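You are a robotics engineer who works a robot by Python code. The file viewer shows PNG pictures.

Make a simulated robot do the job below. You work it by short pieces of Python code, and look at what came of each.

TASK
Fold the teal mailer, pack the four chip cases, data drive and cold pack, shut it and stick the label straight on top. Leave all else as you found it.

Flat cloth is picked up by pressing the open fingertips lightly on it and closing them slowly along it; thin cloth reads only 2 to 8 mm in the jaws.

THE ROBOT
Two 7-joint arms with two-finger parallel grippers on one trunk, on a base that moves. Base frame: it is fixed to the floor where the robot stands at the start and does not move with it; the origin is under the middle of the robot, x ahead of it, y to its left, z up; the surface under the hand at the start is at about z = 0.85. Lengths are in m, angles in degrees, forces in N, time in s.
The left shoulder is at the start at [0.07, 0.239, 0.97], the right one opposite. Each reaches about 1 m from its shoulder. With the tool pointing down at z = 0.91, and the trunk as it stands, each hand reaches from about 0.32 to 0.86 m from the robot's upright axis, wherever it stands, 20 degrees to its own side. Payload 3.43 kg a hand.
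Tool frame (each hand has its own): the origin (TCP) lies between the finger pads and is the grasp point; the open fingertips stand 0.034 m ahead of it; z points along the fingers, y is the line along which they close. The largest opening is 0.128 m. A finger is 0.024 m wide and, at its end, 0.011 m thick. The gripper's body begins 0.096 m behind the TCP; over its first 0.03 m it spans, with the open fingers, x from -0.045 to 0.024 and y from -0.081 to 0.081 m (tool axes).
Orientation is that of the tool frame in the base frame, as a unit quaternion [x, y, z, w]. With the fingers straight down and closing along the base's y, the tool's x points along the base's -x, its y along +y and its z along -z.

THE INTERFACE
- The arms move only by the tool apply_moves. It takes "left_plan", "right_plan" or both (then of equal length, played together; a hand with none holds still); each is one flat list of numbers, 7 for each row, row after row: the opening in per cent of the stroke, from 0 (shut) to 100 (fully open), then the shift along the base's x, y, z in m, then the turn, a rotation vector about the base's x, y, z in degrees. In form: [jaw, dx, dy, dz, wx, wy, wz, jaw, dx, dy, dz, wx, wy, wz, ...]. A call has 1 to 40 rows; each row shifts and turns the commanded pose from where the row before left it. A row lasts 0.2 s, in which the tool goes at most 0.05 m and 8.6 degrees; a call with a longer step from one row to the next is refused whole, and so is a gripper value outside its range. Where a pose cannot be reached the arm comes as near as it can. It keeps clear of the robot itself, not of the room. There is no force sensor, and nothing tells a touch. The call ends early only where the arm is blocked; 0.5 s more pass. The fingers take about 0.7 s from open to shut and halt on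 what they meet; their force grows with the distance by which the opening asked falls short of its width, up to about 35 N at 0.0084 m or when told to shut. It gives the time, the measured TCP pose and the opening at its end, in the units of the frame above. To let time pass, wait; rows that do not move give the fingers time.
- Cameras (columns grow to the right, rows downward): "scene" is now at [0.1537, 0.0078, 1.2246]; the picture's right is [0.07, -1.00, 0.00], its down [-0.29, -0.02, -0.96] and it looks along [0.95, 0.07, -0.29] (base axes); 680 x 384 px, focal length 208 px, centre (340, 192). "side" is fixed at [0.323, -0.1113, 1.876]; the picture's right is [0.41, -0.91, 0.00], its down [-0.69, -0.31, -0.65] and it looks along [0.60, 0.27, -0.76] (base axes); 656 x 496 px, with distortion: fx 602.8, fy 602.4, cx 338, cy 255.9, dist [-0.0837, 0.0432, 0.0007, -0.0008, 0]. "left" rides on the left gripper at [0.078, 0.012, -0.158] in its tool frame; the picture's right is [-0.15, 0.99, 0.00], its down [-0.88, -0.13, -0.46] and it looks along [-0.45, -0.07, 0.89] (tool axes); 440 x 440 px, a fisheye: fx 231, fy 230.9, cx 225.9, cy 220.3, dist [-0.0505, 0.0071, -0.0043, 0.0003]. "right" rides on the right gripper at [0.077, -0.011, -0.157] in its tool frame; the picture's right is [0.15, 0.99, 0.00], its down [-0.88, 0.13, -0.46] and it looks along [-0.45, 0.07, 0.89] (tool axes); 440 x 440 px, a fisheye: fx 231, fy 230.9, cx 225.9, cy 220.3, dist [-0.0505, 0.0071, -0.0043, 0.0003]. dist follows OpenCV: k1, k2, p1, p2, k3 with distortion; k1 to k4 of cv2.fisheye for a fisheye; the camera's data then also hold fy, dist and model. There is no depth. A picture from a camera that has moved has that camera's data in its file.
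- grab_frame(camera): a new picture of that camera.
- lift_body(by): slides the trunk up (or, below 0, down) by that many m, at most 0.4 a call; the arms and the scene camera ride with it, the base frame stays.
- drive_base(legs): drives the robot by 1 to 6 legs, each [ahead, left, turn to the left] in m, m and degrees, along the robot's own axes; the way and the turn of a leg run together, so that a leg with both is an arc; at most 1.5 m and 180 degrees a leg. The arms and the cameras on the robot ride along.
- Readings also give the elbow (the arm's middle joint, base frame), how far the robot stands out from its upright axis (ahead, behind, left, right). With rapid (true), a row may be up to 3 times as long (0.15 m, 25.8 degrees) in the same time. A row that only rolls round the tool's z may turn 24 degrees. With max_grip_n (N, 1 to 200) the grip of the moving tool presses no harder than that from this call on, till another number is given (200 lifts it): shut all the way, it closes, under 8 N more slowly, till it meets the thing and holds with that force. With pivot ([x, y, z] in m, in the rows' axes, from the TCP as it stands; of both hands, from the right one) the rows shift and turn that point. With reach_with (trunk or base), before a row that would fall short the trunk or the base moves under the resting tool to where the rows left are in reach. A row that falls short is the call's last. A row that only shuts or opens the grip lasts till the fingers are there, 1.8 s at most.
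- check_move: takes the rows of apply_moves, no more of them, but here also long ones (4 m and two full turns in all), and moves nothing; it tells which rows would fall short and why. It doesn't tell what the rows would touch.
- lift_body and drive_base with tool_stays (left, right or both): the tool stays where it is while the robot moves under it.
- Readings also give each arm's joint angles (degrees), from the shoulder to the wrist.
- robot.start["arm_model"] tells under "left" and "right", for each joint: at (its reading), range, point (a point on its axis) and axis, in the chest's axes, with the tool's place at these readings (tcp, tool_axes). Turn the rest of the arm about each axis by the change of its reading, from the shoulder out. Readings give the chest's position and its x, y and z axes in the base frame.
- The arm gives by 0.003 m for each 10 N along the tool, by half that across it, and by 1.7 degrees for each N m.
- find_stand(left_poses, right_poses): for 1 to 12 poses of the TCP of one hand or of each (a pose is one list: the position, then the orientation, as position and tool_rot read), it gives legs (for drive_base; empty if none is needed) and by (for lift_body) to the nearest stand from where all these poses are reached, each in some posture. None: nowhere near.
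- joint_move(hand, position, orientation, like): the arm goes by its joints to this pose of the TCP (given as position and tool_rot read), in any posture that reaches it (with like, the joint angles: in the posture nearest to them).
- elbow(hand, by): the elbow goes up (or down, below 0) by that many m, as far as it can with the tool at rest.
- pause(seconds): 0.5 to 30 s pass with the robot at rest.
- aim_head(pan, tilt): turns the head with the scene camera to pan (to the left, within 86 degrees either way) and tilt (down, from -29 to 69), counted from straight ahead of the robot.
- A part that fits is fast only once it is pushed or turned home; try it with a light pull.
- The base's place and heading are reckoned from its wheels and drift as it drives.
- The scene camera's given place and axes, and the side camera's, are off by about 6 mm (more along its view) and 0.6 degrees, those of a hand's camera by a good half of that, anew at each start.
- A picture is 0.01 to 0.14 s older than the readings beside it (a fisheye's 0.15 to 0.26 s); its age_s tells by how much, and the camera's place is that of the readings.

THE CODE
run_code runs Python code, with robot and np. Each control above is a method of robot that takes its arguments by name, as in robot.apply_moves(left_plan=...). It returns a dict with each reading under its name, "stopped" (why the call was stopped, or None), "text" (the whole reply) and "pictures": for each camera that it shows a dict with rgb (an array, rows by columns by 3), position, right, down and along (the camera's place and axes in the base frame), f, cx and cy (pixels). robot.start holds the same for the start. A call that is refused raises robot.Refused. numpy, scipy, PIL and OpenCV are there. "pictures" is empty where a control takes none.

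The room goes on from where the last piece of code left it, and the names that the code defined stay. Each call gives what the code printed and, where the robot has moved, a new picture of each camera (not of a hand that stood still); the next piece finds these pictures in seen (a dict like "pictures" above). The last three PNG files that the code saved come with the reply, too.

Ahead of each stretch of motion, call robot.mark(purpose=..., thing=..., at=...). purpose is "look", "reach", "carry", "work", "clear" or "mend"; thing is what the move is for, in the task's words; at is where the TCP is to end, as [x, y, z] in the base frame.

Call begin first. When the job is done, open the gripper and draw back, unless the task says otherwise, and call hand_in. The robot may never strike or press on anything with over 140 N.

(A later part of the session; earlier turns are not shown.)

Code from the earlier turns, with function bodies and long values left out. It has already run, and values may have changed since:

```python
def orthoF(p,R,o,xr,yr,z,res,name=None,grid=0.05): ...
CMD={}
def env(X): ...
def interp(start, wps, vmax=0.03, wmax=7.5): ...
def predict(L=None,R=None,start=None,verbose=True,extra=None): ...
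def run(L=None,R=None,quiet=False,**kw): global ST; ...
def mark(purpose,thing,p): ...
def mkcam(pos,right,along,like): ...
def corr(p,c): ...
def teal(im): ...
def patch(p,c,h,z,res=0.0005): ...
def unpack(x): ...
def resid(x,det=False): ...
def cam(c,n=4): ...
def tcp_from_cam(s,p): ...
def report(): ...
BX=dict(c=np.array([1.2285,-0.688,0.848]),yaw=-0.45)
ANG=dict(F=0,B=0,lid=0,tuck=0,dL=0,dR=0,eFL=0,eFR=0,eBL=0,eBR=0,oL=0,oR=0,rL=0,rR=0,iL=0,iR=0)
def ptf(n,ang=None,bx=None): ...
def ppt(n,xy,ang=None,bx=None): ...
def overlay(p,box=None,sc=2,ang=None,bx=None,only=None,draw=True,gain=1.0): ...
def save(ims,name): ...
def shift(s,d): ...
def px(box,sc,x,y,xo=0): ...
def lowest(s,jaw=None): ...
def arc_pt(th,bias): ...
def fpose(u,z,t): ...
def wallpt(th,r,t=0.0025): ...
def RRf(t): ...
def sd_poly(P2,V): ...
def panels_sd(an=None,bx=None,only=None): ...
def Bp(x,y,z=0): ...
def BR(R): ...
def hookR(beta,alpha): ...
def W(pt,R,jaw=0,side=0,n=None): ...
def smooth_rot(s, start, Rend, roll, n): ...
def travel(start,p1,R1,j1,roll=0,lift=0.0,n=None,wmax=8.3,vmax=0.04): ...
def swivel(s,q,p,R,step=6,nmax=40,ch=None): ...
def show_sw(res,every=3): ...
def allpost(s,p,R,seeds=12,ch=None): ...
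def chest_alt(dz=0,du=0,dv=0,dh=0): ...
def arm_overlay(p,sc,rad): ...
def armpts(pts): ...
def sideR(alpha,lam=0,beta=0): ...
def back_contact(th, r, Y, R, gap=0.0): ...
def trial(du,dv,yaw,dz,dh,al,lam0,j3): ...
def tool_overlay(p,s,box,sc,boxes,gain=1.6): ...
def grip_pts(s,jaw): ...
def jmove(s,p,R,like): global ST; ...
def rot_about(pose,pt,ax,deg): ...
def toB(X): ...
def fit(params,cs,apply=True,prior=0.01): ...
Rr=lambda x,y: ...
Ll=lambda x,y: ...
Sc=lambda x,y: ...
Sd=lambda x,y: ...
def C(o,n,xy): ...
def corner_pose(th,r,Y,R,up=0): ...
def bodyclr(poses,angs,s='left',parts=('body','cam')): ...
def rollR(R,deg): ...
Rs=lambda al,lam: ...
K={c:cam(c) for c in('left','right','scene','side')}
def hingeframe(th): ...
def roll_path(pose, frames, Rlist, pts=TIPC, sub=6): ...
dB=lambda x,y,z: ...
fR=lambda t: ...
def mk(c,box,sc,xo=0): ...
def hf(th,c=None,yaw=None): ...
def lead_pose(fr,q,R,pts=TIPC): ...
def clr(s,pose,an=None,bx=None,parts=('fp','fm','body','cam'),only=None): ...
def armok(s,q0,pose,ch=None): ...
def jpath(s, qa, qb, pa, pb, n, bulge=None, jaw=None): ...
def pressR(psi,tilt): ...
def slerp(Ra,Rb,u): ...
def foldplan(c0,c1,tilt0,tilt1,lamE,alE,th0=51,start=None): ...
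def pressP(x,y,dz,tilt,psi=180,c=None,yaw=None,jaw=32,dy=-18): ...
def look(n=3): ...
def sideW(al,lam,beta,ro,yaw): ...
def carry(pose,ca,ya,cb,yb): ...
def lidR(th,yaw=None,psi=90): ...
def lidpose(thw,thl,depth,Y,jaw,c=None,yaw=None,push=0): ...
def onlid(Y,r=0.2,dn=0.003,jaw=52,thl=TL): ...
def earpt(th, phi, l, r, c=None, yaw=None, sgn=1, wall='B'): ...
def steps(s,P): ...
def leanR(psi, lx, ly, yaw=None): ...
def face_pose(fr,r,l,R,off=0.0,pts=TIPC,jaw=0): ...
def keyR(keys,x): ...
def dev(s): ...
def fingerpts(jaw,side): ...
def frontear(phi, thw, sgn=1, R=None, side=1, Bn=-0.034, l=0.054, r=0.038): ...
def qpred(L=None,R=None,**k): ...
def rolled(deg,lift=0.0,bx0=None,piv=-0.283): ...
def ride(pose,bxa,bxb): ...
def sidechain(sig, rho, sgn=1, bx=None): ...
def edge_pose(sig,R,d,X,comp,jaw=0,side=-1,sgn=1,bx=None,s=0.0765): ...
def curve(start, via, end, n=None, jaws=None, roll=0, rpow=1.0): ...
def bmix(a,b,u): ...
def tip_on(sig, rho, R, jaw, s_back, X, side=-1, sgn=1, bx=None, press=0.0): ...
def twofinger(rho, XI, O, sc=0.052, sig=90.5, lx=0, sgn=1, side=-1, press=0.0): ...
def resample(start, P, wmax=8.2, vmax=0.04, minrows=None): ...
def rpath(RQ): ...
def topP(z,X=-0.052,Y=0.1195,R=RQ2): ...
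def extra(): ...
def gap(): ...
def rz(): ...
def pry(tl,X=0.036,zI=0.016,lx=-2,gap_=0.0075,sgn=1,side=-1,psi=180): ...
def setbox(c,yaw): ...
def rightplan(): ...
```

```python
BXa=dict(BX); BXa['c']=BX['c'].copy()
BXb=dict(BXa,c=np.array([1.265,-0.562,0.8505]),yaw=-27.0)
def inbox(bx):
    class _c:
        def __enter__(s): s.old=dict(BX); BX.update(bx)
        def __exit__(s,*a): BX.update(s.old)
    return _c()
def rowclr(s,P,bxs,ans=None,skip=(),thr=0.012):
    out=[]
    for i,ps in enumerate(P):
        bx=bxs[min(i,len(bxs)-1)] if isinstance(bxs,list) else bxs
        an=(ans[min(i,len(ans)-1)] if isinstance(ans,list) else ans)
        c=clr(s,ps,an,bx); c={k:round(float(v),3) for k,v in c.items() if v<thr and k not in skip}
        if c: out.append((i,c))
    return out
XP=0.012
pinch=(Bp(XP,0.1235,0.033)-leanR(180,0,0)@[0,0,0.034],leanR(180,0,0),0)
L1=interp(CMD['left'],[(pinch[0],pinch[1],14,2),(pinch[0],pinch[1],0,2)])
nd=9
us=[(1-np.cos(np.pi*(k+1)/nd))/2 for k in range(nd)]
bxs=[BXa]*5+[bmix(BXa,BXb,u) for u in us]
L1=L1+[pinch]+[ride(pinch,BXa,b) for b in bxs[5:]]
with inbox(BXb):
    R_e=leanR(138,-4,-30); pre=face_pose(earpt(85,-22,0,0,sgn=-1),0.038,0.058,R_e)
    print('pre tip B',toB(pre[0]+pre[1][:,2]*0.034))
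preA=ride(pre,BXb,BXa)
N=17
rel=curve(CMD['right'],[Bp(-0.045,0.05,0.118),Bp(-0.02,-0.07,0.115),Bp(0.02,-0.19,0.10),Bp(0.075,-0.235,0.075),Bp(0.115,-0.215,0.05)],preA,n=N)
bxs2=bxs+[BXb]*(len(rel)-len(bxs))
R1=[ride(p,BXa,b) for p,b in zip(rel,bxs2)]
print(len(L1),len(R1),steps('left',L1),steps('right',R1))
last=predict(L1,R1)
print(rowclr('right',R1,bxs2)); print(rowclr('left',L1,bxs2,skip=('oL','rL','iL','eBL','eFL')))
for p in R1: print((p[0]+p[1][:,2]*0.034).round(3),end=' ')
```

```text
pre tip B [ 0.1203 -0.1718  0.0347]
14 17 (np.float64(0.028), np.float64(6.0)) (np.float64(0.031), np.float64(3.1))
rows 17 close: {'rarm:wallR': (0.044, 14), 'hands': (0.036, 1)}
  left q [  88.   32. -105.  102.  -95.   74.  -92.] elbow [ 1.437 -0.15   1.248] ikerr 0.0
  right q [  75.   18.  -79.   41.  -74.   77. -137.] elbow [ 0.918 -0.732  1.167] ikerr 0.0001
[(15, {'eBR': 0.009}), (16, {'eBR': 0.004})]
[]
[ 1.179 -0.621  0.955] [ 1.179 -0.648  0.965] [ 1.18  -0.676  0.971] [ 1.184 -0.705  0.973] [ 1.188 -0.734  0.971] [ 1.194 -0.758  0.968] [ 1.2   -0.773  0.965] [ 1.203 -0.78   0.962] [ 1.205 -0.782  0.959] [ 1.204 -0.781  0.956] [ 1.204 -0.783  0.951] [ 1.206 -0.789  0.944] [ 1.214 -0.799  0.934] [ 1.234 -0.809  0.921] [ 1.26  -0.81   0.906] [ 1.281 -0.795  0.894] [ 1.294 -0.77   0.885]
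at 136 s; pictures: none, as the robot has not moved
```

```python
def earplan():
    kB=[(-22,leanR(138,-4,-30)),(40,leanR(142,-8,-26)),(90,leanR(150,-14,-18)),(168,leanR(160,-22,-6))]
    fB=(-8,8,25,43,61,79,97,115,132,148,160,169)
    eb=[face_pose(earpt(np.interp(f,[0,30,100,140],[87,90,88,84]),f,0,0,sgn=-1),0.038,0.055,keyR(kB,f)) for f in fB]
    kF=[(-24,leanR(160,-12,-10)),(90,leanR(160,-2,-10)),(168,leanR(160,8,-4))]
    fF=(-26,-8,10,28,46,64,82,100,118,134,149,161,169)
    ef=[face_pose(earpt(np.interp(f,[-10,20,100,140],[84,90,88,82]),f,0,0,sgn=-1,wall='F'),0.038,0.055,keyR(kF,f)) for f in fF]
    return eb,fB,ef,fF
with inbox(BXb):
    eb,fB,ef,fF=earplan()
    print(rowclr('right',eb,BXb,[{'eBR':f} for f in fB],skip=('eBR',)))
    print(rowclr('right',ef,BXb,[{'eBR':88,'eFR':f} for f in fF],skip=('eFR',)))
    s,l2=qpred(None,eb,start=last); print(s)
    s,l3=qpred(None,ef,start=l2); print(s)
    for psi,ly in((180,-20),(170,-20),(160,-20),(150,-25),(180,-10)):
        un=edge_pose(0,leanR(psi,-4,ly),0.025,-0.01,0,side=1,sgn=-1,bx=rolled(-6,bx0=BXb,piv=0.128))
        s,l4=qpred(None,interp(l3['right'][0],[un]),start=l3); print(psi,ly,s)
    for tl in(0,6,13):
        pp=pry(tl,X=0.0,sgn=-1,side=1)
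        s,l5=qpred(None,interp(l3['right'][0],[pp]),start=l3); print('pry',tl,s)
```

```text
[(1, {'dR': 0.004}), (2, {'dR': 0.007}), (3, {'dR': 0.011}), (11, {'B': 0.01})]
[(12, {'F': 0.008})]
rows 12 close: {}  right q [ 79.  25. -94.  96. -117.  66. -100.] elbow [ 0.874 -0.762 1.189] ikerr 0.0 
rows 13 close: {'r:model': (-0.005, 0)}  right q [ 83.  23. -97.  93. -88.  83. -107.] elbow [ 0.893 -0.757 1.215] ikerr 0.0001 
180 -20 rows 8 close: {'r:model': (0.017, 7)}  right q [ 75.  42. -88.  75. -80.  71. -168.] elbow [ 0.75 -0.797 1.183] ikerr 0.0 
170 -20 rows 8 close: {'r:model': (0.02, 7)}  right q [ 75.  42. -88.  76. -80.  71. -158.] elbow [ 0.748 -0.797 1.184] ikerr 0.0 
160 -20 rows 8 close: {'r:model': (0.027, 7)}  right q [ 75.  43. -88.  76. -80.  70. -147.] elbow [ 0.747 -0.798 1.184] ikerr 0.0 
150 -25 rows 8 close: {'r:model': (0.031, 7)}  right q [ 73.  43. -86.  74. -75.  71. -142.] elbow [ 0.742 -0.796 1.175] ikerr 0.0 
180 -10 rows 8 close: {'r:model': (0.029, 7)}  right q [ 79.  41. -93.  81. -89.  71. -158.] elbow [ 0.761 -0.799 1.201] ikerr 0.0 
pry 0 rows 4 close: {}  right q [ 82.  24. -99.  88. -98.  77. -131.] elbow [ 0.884 -0.761 1.211] ikerr 0.0 
pry 6 rows 4 close: {}  right q [ 84.  21. -102.  88. -101.  80. -127.] elbow [ 0.902 -0.752 1.22 ] ikerr 0.0 
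pry 13 rows 4 close: {}  right q [ 85.  18. -105.  88. -103.  83. -124.] elbow [ 0.924 -0.74  1.228] ikerr 0.0
at 136 s; pictures: none, as the robot has not moved
```

```python
def envc(s,pose):
    p,R,j=pose; g=np.vstack([v@R.T+p for v in grip_pts(s,j).values()]); return {k:round(float(v.min()),3) for k,v in env(g).items() if v.min()<0.08}
for c,yaw in (((1.265,-0.562),-27),((1.285,-0.56),-27),((1.28,-0.562),-23),((1.295,-0.555),-30)):
    b=dict(BXa,c=np.array([*c,0.8505]),yaw=float(yaw))
    with inbox(b):
        print(c,yaw,'LF corner',Bp(-0.088,0.128).round(3))
        for psi,lx,ly in((160,-12,-10),(160,-3,-8),(140,-3,-8),(140,0,0)):
            print('   F',psi,lx,ly,envc('right',face_pose(earpt(84,-24,0,0,sgn=-1,wall='F'),0.038,0.055,leanR(psi,lx,ly))))
        for psi,lx,ly in((170,0,-20),(165,6,-20),(160,6,-25)):
            un=edge_pose(0,leanR(psi,lx,ly),0.025,0.0,0,side=1,sgn=-1,bx=rolled(-6,bx0=b,piv=0.128))
            q,e,cc,m=armok('right',[75,42,-88,76,-80,71,-158],un)
            print('   E',psi,lx,ly,envc('right',un),q.round(),round(e,4),round(cc['wallR'],3))
        pre_=face_pose(earpt(85,-22,0,0,sgn=-1),0.038,0.058,leanR(138,-4,-33)); q,e,cc,m=armok('right',last['right'][1],pre_); print('   pre',q.round(),round(e,4),round(cc['wallR'],3))
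```

```text
(1.265, -0.562) -27 LF corner [ 1.245 -0.408  0.85 ]
   F 160 -12 -10 {'model': -0.004}
   F 160 -3 -8 {'model': 0.017}
   F 140 -3 -8 {'model': 0.009}
   F 140 0 0 {'model': 0.025}
   E 170 0 -20 {'wallR': 0.075, 'model': 0.031} [  76.   39.  -88.   69.  -78.   75. -160.] 0.0 0.067
   E 165 6 -20 {'wallR': 0.071, 'model': 0.052} [  77.   35.  -90.   62.  -75.   82. -157.] 0.0 0.057
   E 160 6 -25 {'wallR': 0.062, 'model': 0.049} [  76.   35.  -88.   59.  -71.   82. -156.] 0.0 0.04
   pre [  74.   17.  -78.   38.  -72.   78. -141.] 0.0 0.072
(1.285, -0.56) -27 LF corner [ 1.265 -0.406  0.85 ]
   F 160 -12 -10 {'model': 0.014}
   F 160 -3 -8 {'model': 0.036}
   F 140 -3 -8 {'model': 0.029}
   F 140 0 0 {'model': 0.044}
   E 170 0 -20 {'wallR': 0.077, 'model': 0.043} [  76.   36.  -88.   66.  -78.   76. -161.] 0.0 0.069
   E 165 6 -20 {'wallR': 0.073, 'model': 0.066} [  77.   32.  -89.   58.  -75.   82. -158.] 0.0 0.059
   E 160 6 -25 {'wallR': 0.064, 'model': 0.062} [  76.   32.  -88.   55.  -71.   83. -157.] 0.0001 0.042
   pre [  75.   12.  -78.   28.  -71.   80. -145.] 0.0 0.074
(1.28, -0.562) -23 LF corner [ 1.249 -0.41   0.85 ]
   F 160 -12 -10 {'model': 0.019}
   F 160 -3 -8 {'model': 0.042}
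   F 140 -3 -8 {'model': 0.033}
   F 140 0 0 {'model': 0.047}
   E 170 0 -20 {'wallR': 0.063, 'model': 0.058} [  77.   32.  -88.   58.  -77.   78. -168.] 0.0 0.056
   E 165 6 -20 {'wallR': 0.06, 'model': 0.079} [  78.   27.  -89.   50.  -75.   85. -166.] 0.0 0.047
   E 160 6 -25 {'wallR': 0.052, 'model': 0.077} [  77.   27.  -88.   45.  -71.   86. -165.] 0.0001 0.03
   pre [  78.    2.  -78.    6.  -70.   86. -159.] 0.0068 0.074
(1.295, -0.555) -30 LF corner [ 1.283 -0.4    0.85 ]
   F 160 -12 -10 {'model': 0.018}
   F 160 -3 -8 {'model': 0.039}
   F 140 -3 -8 {'model': 0.034}
   F 140 0 0 {'model': 0.053}
   E 170 0 -20 {'model': 0.041} [  76.   37.  -88.   70.  -79.   74. -155.] 0.0 0.084
   E 165 6 -20 {'model': 0.063} [  77.   34.  -89.   63.  -76.   80. -152.] 0.0 0.072
   E 160 6 -25 {'wallR': 0.078, 'model': 0.06} [  76.   34.  -88.   61.  -72.   80. -151.] 0.0 0.056
   pre [  74.   15.  -78.   36.  -72.   76. -138.] 0.0 0.082
at 136 s; pictures: none, as the robot has not moved
```

```python
BXb=dict(BXa,c=np.array([1.285,-0.558,0.8505]),yaw=-29.0)
L1=interp(CMD['left'],[(pinch[0],pinch[1],16,2),(pinch[0],pinch[1],0,2)])
nd=9
us=[(1-np.cos(np.pi*(k+1)/nd))/2 for k in range(nd)]
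bxs=[BXa]*5+[bmix(BXa,BXb,u) for u in us]
L1=L1+[pinch]+[ride(pinch,BXa,b) for b in bxs[5:]]
with inbox(BXb):
    R_e=leanR(138,-4,-33); pre=face_pose(earpt(85,-26,0,0,sgn=-1),0.036,0.059,R_e)
preA=ride(pre,BXb,BXa)
rel=curve(CMD['right'],[Bp(-0.045,0.05,0.118),Bp(-0.02,-0.07,0.115),Bp(0.02,-0.19,0.10),Bp(0.075,-0.235,0.075),Bp(0.118,-0.215,0.05)],preA,n=17)
bxs2=bxs+[BXb]*(len(rel)-len(bxs))
R1=[ride(p,BXa,b) for p,b in zip(rel,bxs2)]
print(len(L1),len(R1),steps('left',L1),steps('right',R1))
last=predict(L1,R1)
print(rowclr('right',R1,bxs2))
mark('carry','teal mailer',L1[-1][0])
ok=run(L1,R1,max_grip_n=25)
BX.update(BXb); BX['c']=BXb['c'].copy()
look(3)
save([overlay(K['side'],(340,40,620,260),4)],'a.png')
save([overlay(K['scene'],(250,70,480,260),5)],'b.png')
save([overlay(K['left'],sc=2),overlay(K['right'],sc=2)],'c.png')
```

```text
14 17 (np.float64(0.031), np.float64(6.0)) (np.float64(0.031), np.float64(3.0))
rows 17 close: {'rarm:wallR': (0.041, 14), 'hands': (0.036, 1)}
  left q [  88.   33. -105.   99.  -95.   74.  -98.] elbow [ 1.439 -0.142  1.248] ikerr 0.0
  right q [  75.   15.  -78.   34.  -72.   77. -140.] elbow [ 0.935 -0.719  1.163] ikerr 0.0001
[(16, {'eBR': 0.006})]
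t 140.9
  left p [ 1.3568 -0.4533  0.9184] dev [1.5 2.5 0.9] cam [ 1.5  2.2 -0.3] deg [-0.3 -0.1  0.2] open 0.0092 q [  88   34 -105  101  -95   74  -97] el [ 1.44 -0.14  1.25]
  right p [ 1.2995 -0.7807  0.9123] dev [0.  1.1 1. ] cam [-0.3  1.3 -1.2] deg [ 0.   0.  -0.1] open 0.0 q [  74   17  -78   38  -72   77 -138] el [ 0.93 -0.72  1.16]
at 141 s; pictures: scene, right, left, side, a.png, b.png, c.png
```

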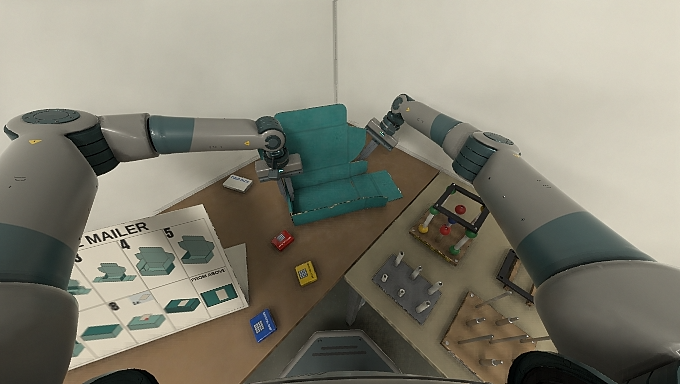

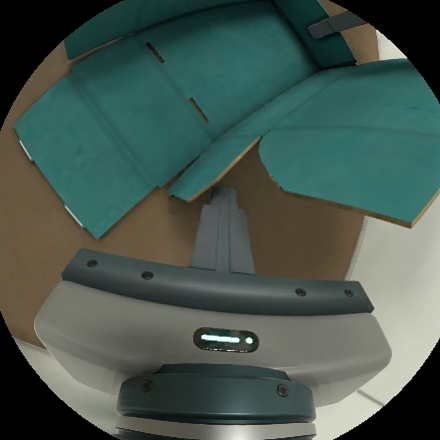

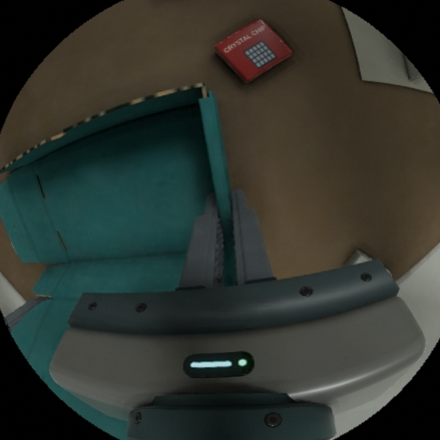

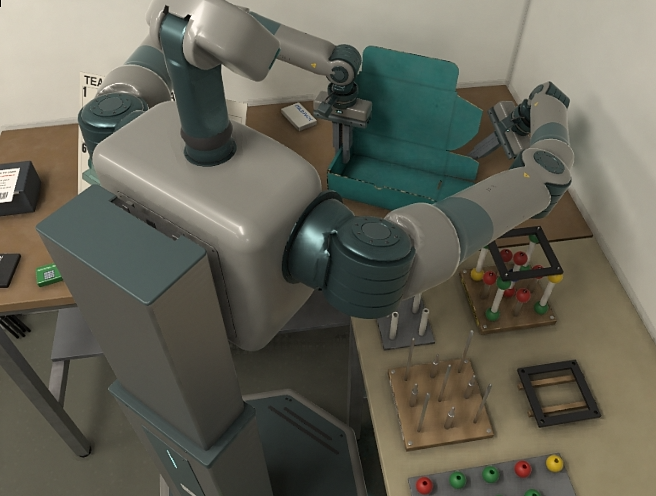

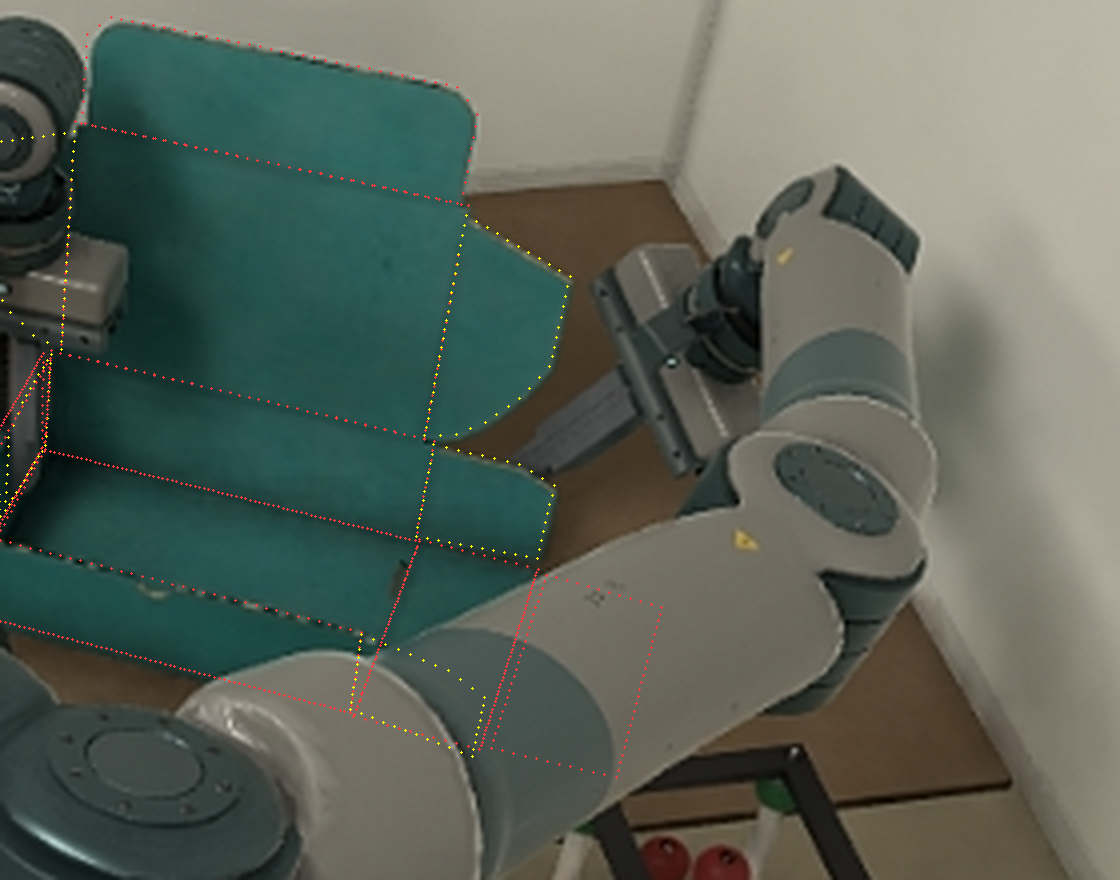

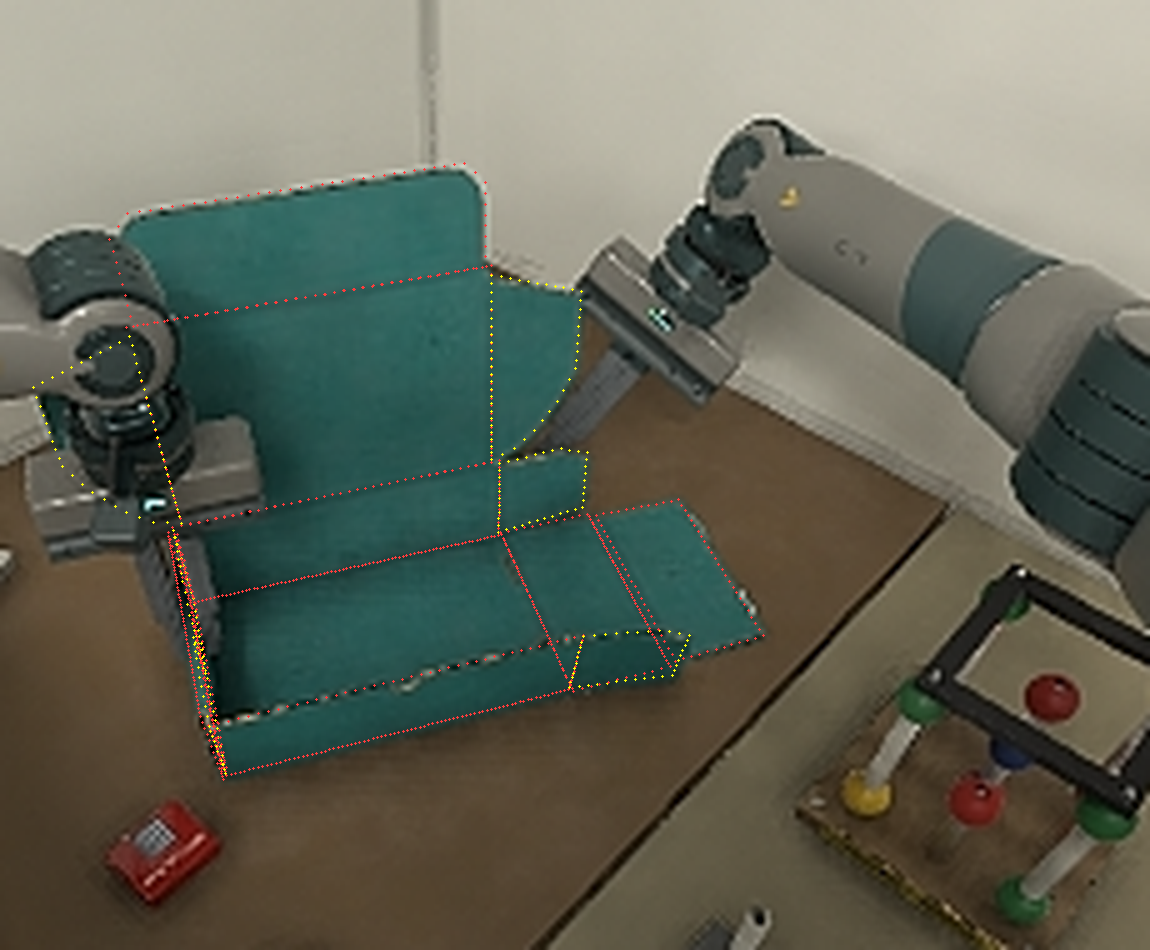

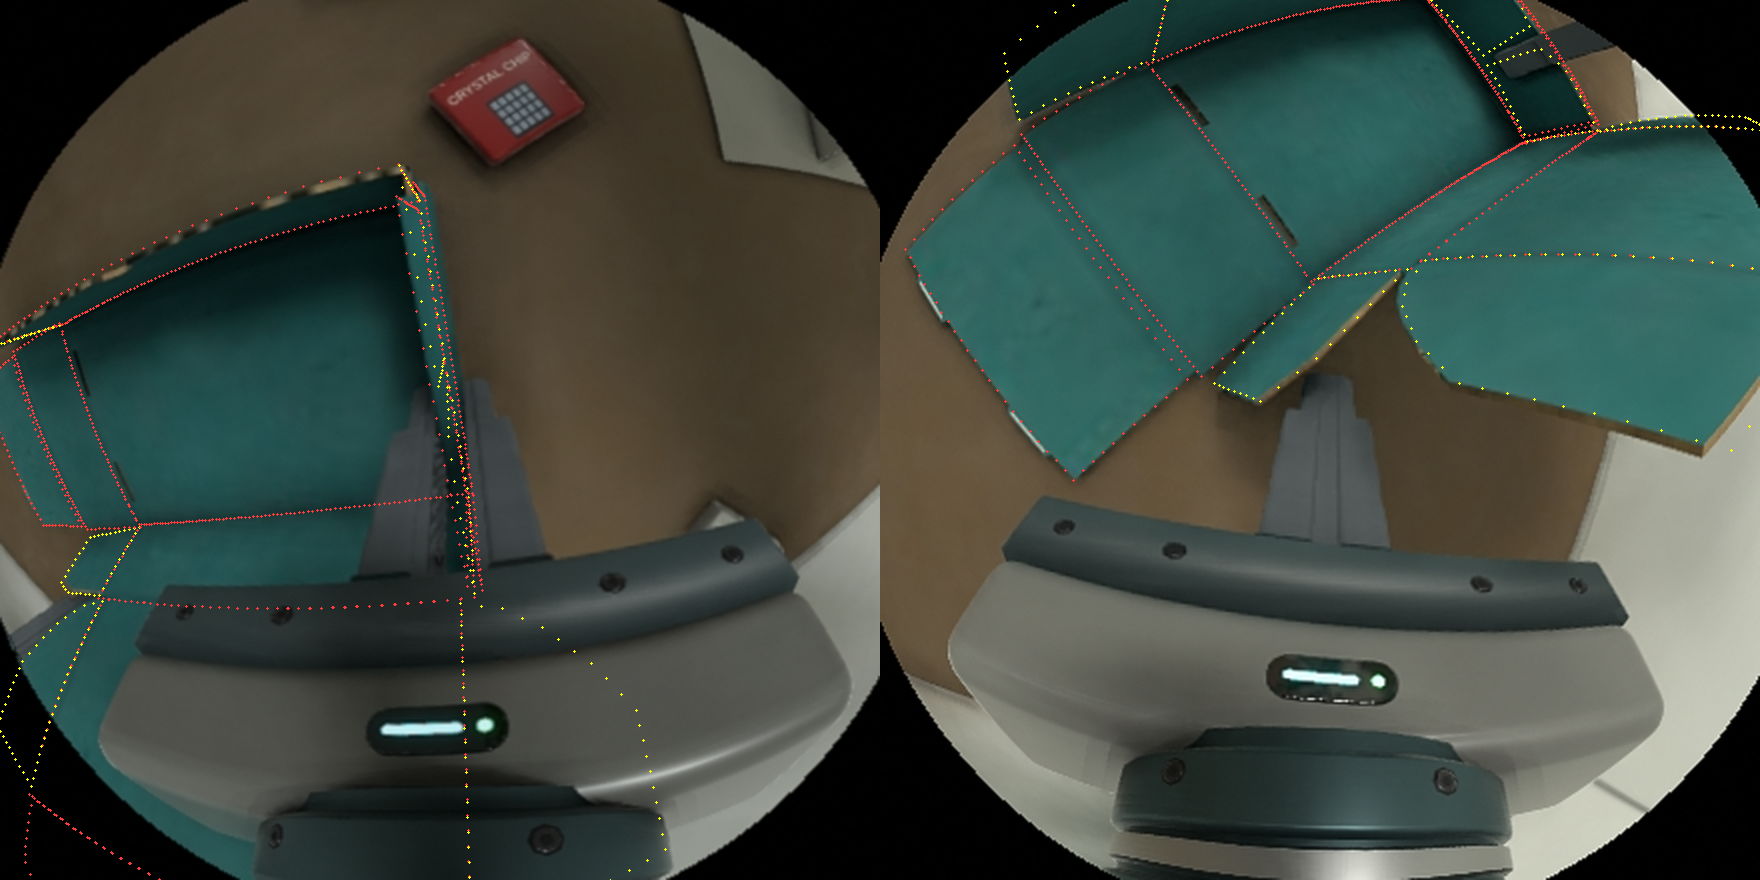

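```python
def earplan():
    kB=[(-26,leanR(138,-4,-33)),(40,leanR(140,-9,-32)),(90,leanR(146,-14,-20)),(168,leanR(155,-22,-6))]
    fB=(-8,8,25,43,61,79,97,115,132,148,160,169)
    eb=[face_pose(earpt(np.interp(f,[0,30,100,140],[87,90,88,85]),f,0,0,sgn=-1),0.036,np.interp(f,[0,60],[0.059,0.055]),keyR(kB,f)) for f in fB]
    kF=[(-24,leanR(160,-2,-6)),(90,leanR(160,0,-8)),(168,leanR(160,8,-4))]
    fF=(-26,-8,10,28,46,64,82,100,118,134,149,161,169)
    ef=[face_pose(earpt(np.interp(f,[-10,20,100,140],[84,90,88,83]),f,0,0,sgn=-1,wall='F'),0.036,0.055,keyR(kF,f)) for f in fF]
    return eb,fB,ef,fF
eb,fB,ef,fF=earplan()
print(rowclr('right',eb,BX,[{'eBR':f,'B':np.interp(f,[0,30,100,140],[87,90,88,85])} for f in fB],skip=('eBR',)))
# lift out: come back a little with the ear, then up
o1=face_pose(earpt(85,150,0,0,sgn=-1),0.062,0.058,leanR(156,-19,-6))
o2=W(Bp(0.02,-0.085,0.098),leanR(157,-14,-6))
print(steps('right',eb+[o1,o2])); l=predict(None,eb+[o1,o2])
for p in eb+[o1,o2]: print(toB(p[0]+p[1][:,2]*0.034).round(3),end=' ')
mark('work','teal mailer',eb[-1][0])
ok=run(None,eb+[eb[-1]])
look(2)
save([overlay(K['scene'],(250,70,480,260),4,ang=dict(ANG,eBR=168)),overlay(K['right'],sc=2,ang=dict(ANG,eBR=168))],'c.png')
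```

```text
[(4, {'dR': 0.01}), (11, {'B': 0.011})]
(np.float64(0.039), np.float64(5.5))
rows 14 close: {}
  right q [  85.   25.  -92.   97. -104.   74.  -98.] elbow [ 0.88  -0.765  1.232] ikerr 0.0
[ 0.108 -0.18   0.035] [ 0.091 -0.184  0.036] [ 0.071 -0.183  0.036] [ 0.052 -0.174  0.036] [ 0.041 -0.164  0.037] [ 0.031 -0.151  0.037] [ 0.025 -0.133  0.038] [ 0.027 -0.112  0.039] [ 0.034 -0.097  0.04 ] [ 0.042 -0.085  0.04 ] [ 0.05  -0.078  0.039] [ 0.058 -0.073  0.038] [ 0.043 -0.082  0.065] [ 0.02  -0.085  0.098] t 144.7
  left p [ 1.3571 -0.4536  0.9186] dev [1.7 2.2 1.1] cam [1.1 0.7 0.5] deg [-0.2 -0.   0.2] open 0.0092 q [  88   34 -105  100  -95   75  -97] el [ 1.44 -0.14  1.24]
  right p [ 1.2874 -0.647   0.923 ] dev [-0.2 -0.2  3.1] cam [-0.8 -0.8  0.2] deg [ 0.3 -0.1  0. ] open 0.0 q [  79   23  -94   94 -117   66  -93] el [ 0.89 -0.75  1.19]
at 145 s; pictures: scene, right, side, c.png
```

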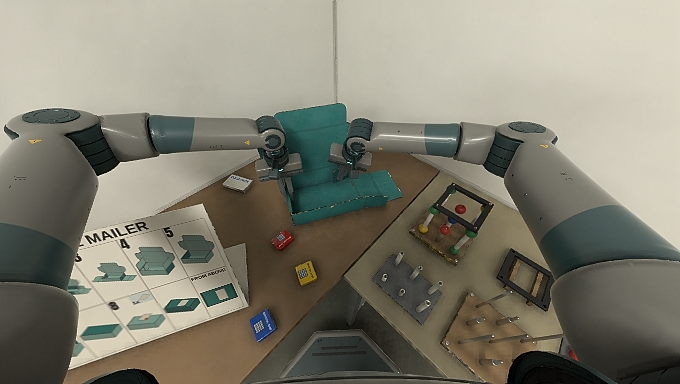

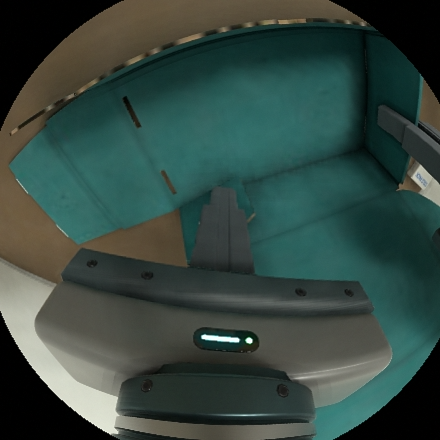

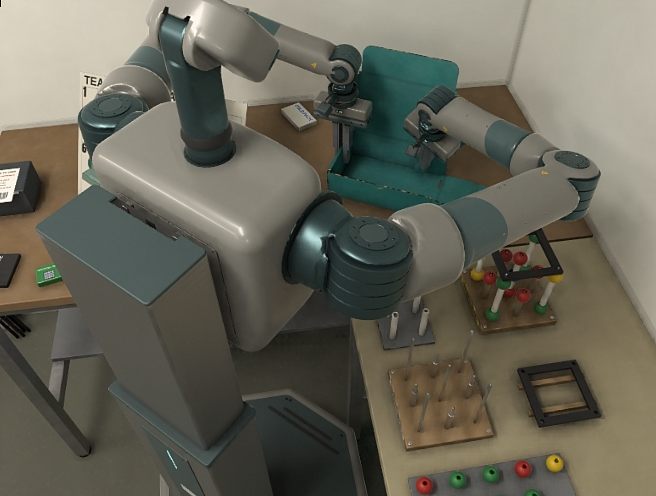

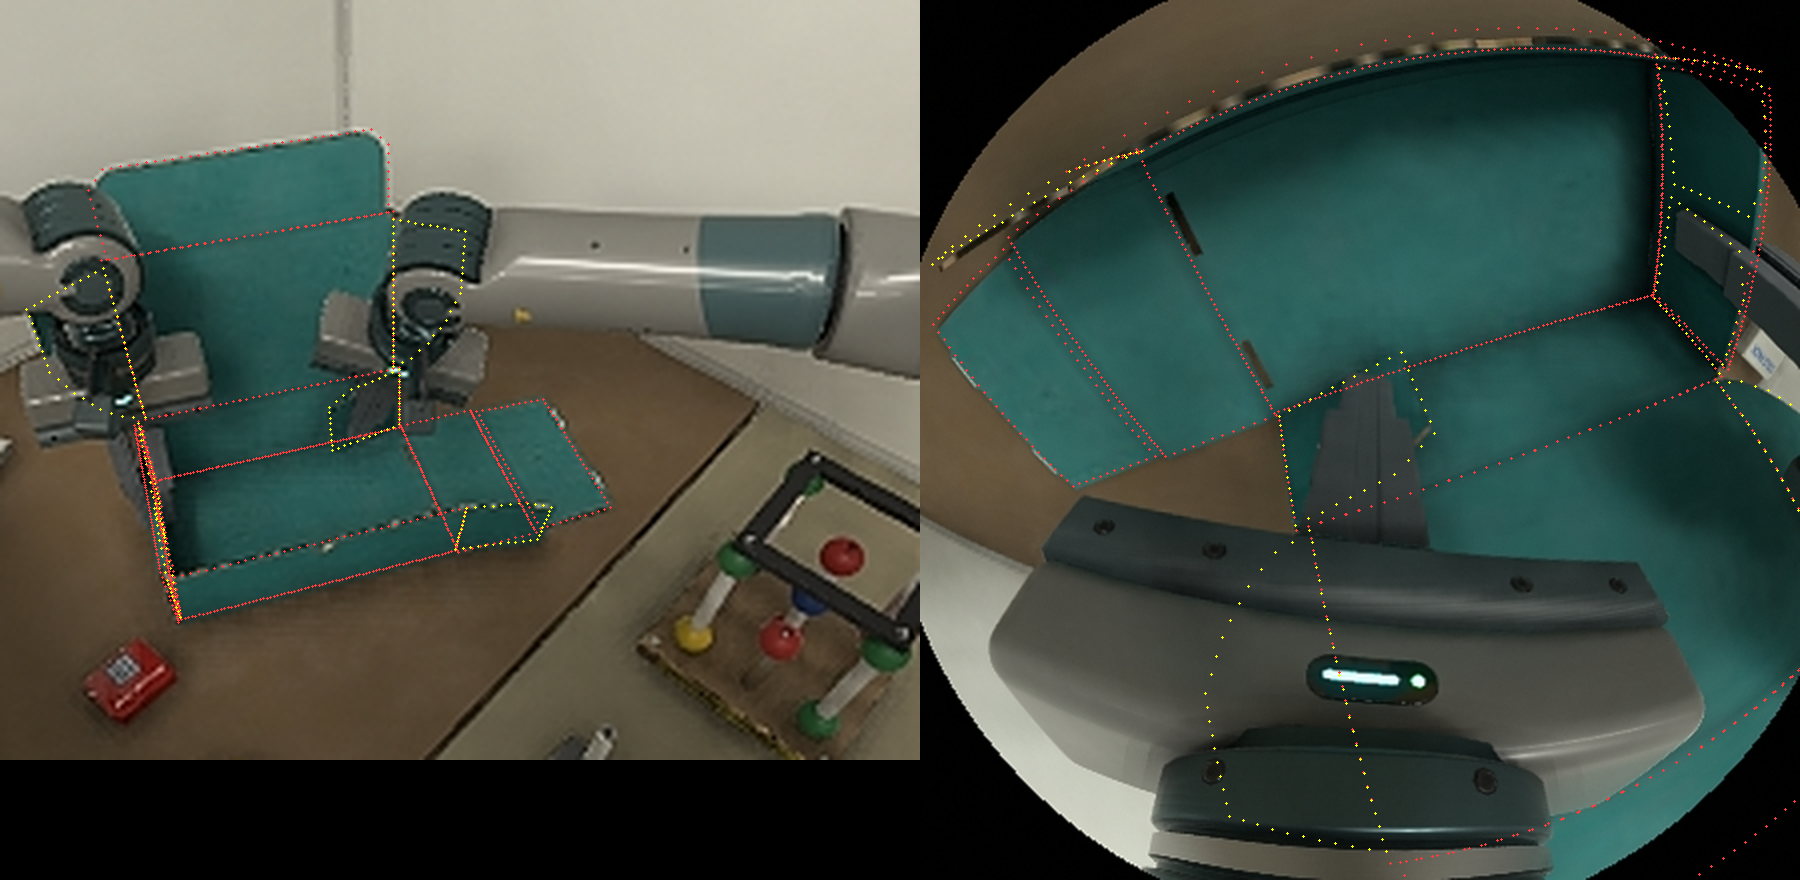

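```python
ANG['F']=85.5; ANG['eBR']=88
fF=(-24,-6,12,30,48,66,84,102,120,136,150,161,169)
kF=[(-24,leanR(160,-2,-6)),(90,leanR(160,0,-8)),(168,leanR(160,8,-4))]
thF=lambda f:np.interp(f,[-10,20,100,140],[85,90,88,85])
ef=[face_pose(earpt(thF(f),f,0,0,sgn=-1,wall='F'),0.036,0.055,keyR(kF,f)) for f in fF]
tr=curve(CMD['right'],[Bp(0.043,-0.078,0.068),Bp(0.015,-0.09,0.098),Bp(-0.04,-0.125,0.108),Bp(-0.095,-0.16,0.098),Bp(-0.118,-0.172,0.068)],ef[0],n=9)
P=tr+ef[1:]+[ef[-1]]
print(steps('right',P)); predict(None,P)
print(rowclr('right',tr,BX,None,skip=('eBR',)))
print(rowclr('right',ef,BX,[{'eFR':f,'F':thF(f)} for f in fF],skip=('eFR',)))
```

```text
(np.float64(0.032), np.float64(2.3))
rows 22 close: {'r:model': (0.037, 8)}
  right q [  82.   20.  -95.   89.  -89.   83. -106.] elbow [ 0.909 -0.745  1.208] ikerr 0.0001
[(7, {'eFR': 0.011}), (8, {'eFR': 0.01})]
[(12, {'F': 0.008})]
at 145 s; pictures: none, as the robot has not moved
```

```python
mark('work','teal mailer',ef[-1][0])
ok=run(None,P)
look(2)
an=dict(ANG,eFR=168)
save([overlay(K['scene'],(250,70,480,260),4,ang=an),overlay(K['right'],sc=2,ang=an)],'c.png')
save([overlay(K['side'],(340,40,620,260),3,ang=an),overlay(K['left'],sc=2,ang=an)],'b.png')
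```

```text
t 149.4
  left p [ 1.3567 -0.4528  0.9184] dev [1.3 3.  0.9] cam [ 0.7  1.3 -0.2] deg [ 0.   0.  -0.4] open 0.0092 q [  88   34 -105  100  -95   75  -98] el [ 1.44 -0.14  1.25]
  right p [ 1.2019 -0.5959  0.9231] dev [0.8 1.5 1. ] cam [0.5 0.8 1. ] deg [-0.1 -0.1  0.1] open 0.0 q [  82   20  -95   90  -89   83 -105] el [ 0.91 -0.75  1.21]
at 149 s; pictures: scene, right, side, c.png, b.png
```

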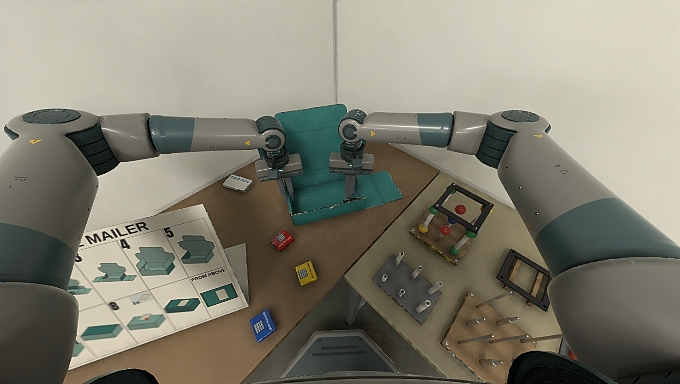

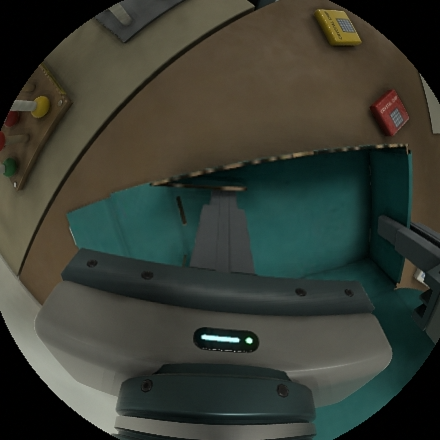

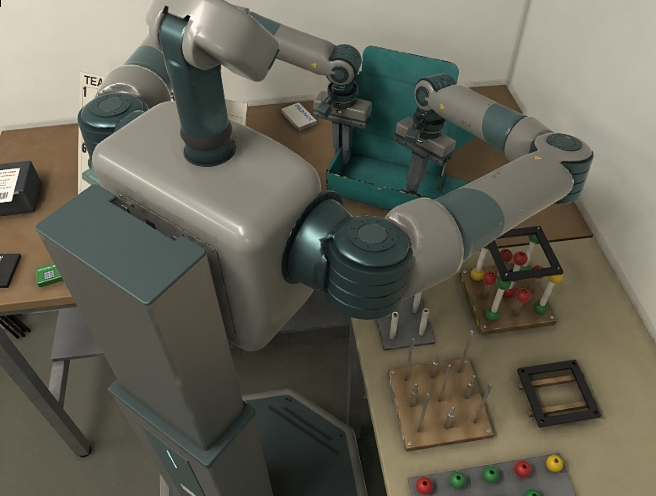

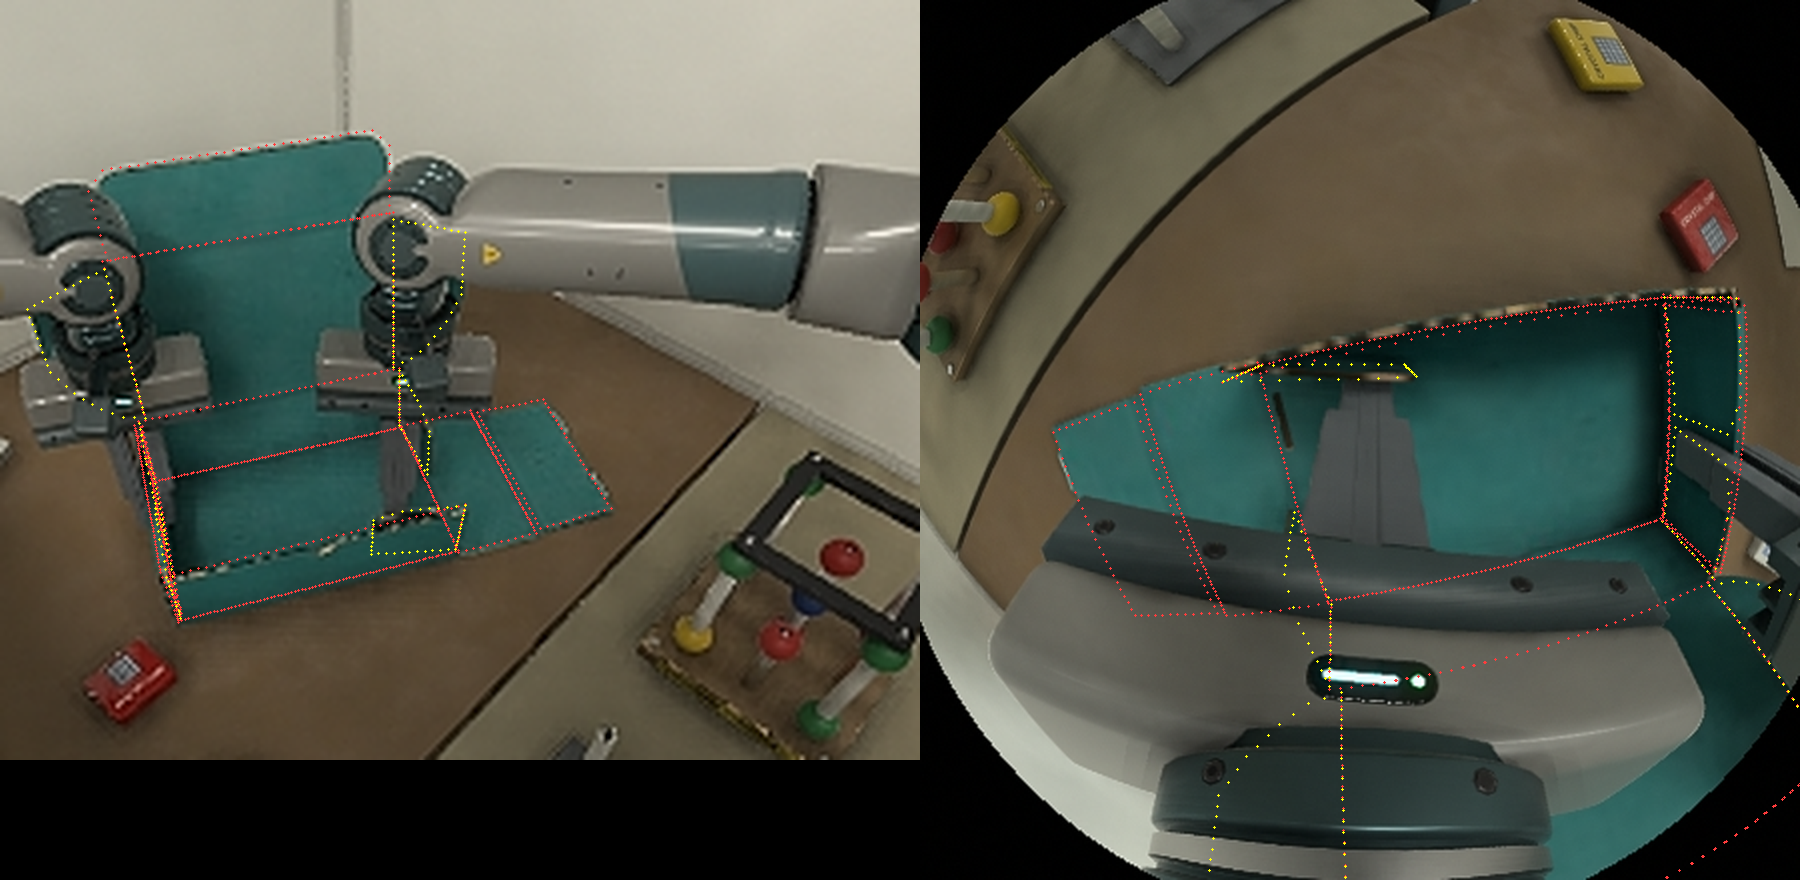

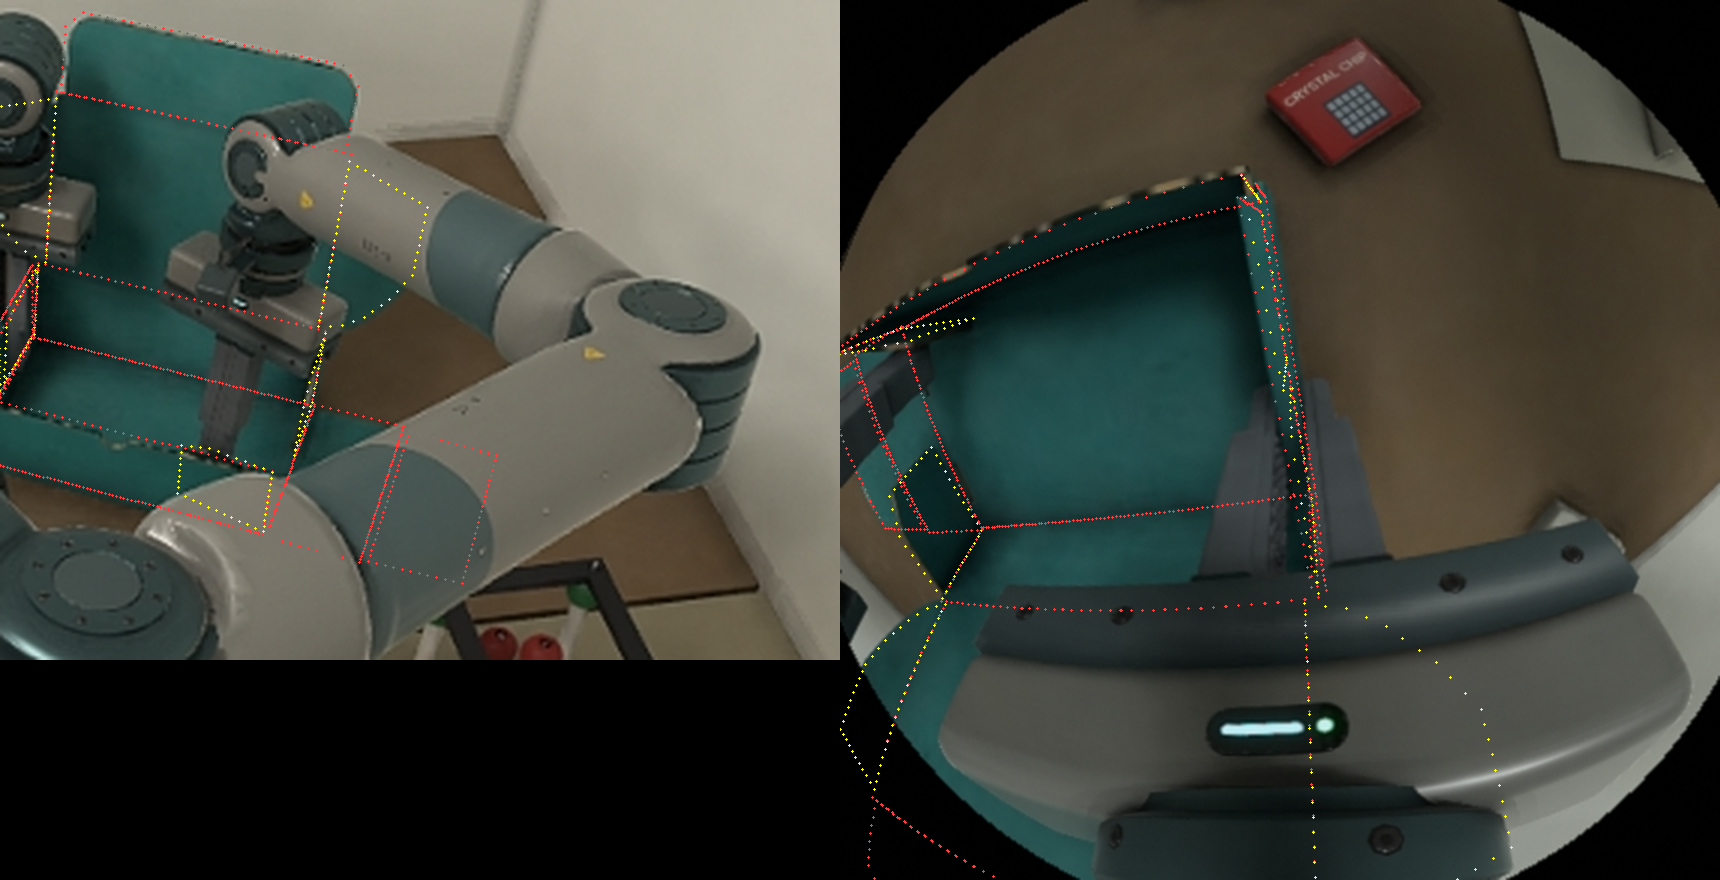

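```python
import linecache
ks=[k for k in linecache.cache if not k.startswith('/')]
print(len(ks),ks[-5:])
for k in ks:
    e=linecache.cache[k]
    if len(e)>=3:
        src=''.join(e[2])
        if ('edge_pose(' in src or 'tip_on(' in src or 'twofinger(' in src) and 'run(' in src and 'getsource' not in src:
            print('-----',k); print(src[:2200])
```

```text
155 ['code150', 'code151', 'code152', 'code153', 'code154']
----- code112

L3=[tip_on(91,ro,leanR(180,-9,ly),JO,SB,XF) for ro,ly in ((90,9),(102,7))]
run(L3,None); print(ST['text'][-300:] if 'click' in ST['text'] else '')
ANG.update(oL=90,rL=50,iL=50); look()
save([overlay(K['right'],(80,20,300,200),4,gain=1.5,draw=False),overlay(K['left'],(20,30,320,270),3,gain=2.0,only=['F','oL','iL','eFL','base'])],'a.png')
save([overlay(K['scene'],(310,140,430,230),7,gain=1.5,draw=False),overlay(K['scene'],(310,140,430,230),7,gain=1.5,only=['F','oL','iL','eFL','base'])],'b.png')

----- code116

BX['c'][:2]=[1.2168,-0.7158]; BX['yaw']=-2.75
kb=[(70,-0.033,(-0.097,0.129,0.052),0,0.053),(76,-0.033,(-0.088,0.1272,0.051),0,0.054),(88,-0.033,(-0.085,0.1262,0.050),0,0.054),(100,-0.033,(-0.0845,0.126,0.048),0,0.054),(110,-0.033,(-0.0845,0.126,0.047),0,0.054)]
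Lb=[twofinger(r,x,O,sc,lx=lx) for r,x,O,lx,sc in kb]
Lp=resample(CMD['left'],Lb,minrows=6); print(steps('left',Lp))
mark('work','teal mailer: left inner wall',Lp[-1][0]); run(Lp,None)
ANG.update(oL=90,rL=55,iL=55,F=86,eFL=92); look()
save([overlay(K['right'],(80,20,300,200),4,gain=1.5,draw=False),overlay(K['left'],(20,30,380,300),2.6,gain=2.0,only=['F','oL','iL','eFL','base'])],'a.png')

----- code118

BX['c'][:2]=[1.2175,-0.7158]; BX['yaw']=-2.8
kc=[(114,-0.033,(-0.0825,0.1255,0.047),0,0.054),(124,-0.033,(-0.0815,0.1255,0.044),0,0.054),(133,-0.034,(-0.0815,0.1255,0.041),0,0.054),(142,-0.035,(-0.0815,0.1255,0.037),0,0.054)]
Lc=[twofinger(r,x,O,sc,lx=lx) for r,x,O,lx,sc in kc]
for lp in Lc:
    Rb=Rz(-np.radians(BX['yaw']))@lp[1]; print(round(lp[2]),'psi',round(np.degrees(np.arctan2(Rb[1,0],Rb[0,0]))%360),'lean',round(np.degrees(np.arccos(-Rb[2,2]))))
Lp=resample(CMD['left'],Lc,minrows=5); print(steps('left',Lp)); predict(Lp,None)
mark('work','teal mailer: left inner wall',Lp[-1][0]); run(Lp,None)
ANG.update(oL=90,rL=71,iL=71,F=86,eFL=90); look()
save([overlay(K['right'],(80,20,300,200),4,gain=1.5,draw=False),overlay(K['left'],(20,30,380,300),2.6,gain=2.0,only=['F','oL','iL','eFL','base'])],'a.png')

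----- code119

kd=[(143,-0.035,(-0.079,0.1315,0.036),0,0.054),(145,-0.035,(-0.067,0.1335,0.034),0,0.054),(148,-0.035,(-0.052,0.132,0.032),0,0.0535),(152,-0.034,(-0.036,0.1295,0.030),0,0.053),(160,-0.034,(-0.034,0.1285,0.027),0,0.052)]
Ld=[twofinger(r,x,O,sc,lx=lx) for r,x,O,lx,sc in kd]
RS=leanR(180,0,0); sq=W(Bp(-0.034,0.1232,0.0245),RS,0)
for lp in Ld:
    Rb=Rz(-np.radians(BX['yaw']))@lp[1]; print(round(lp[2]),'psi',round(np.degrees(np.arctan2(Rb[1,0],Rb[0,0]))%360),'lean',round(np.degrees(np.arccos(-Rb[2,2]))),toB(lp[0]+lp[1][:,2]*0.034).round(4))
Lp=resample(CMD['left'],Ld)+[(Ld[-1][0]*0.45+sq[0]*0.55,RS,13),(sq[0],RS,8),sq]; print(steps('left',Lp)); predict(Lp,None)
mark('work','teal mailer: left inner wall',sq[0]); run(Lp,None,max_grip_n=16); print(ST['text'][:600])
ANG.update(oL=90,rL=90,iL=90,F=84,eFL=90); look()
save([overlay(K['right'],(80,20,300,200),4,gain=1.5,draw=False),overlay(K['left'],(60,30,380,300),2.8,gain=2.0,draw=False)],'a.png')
at 149 s; pictures: none, as the robot has not moved
```

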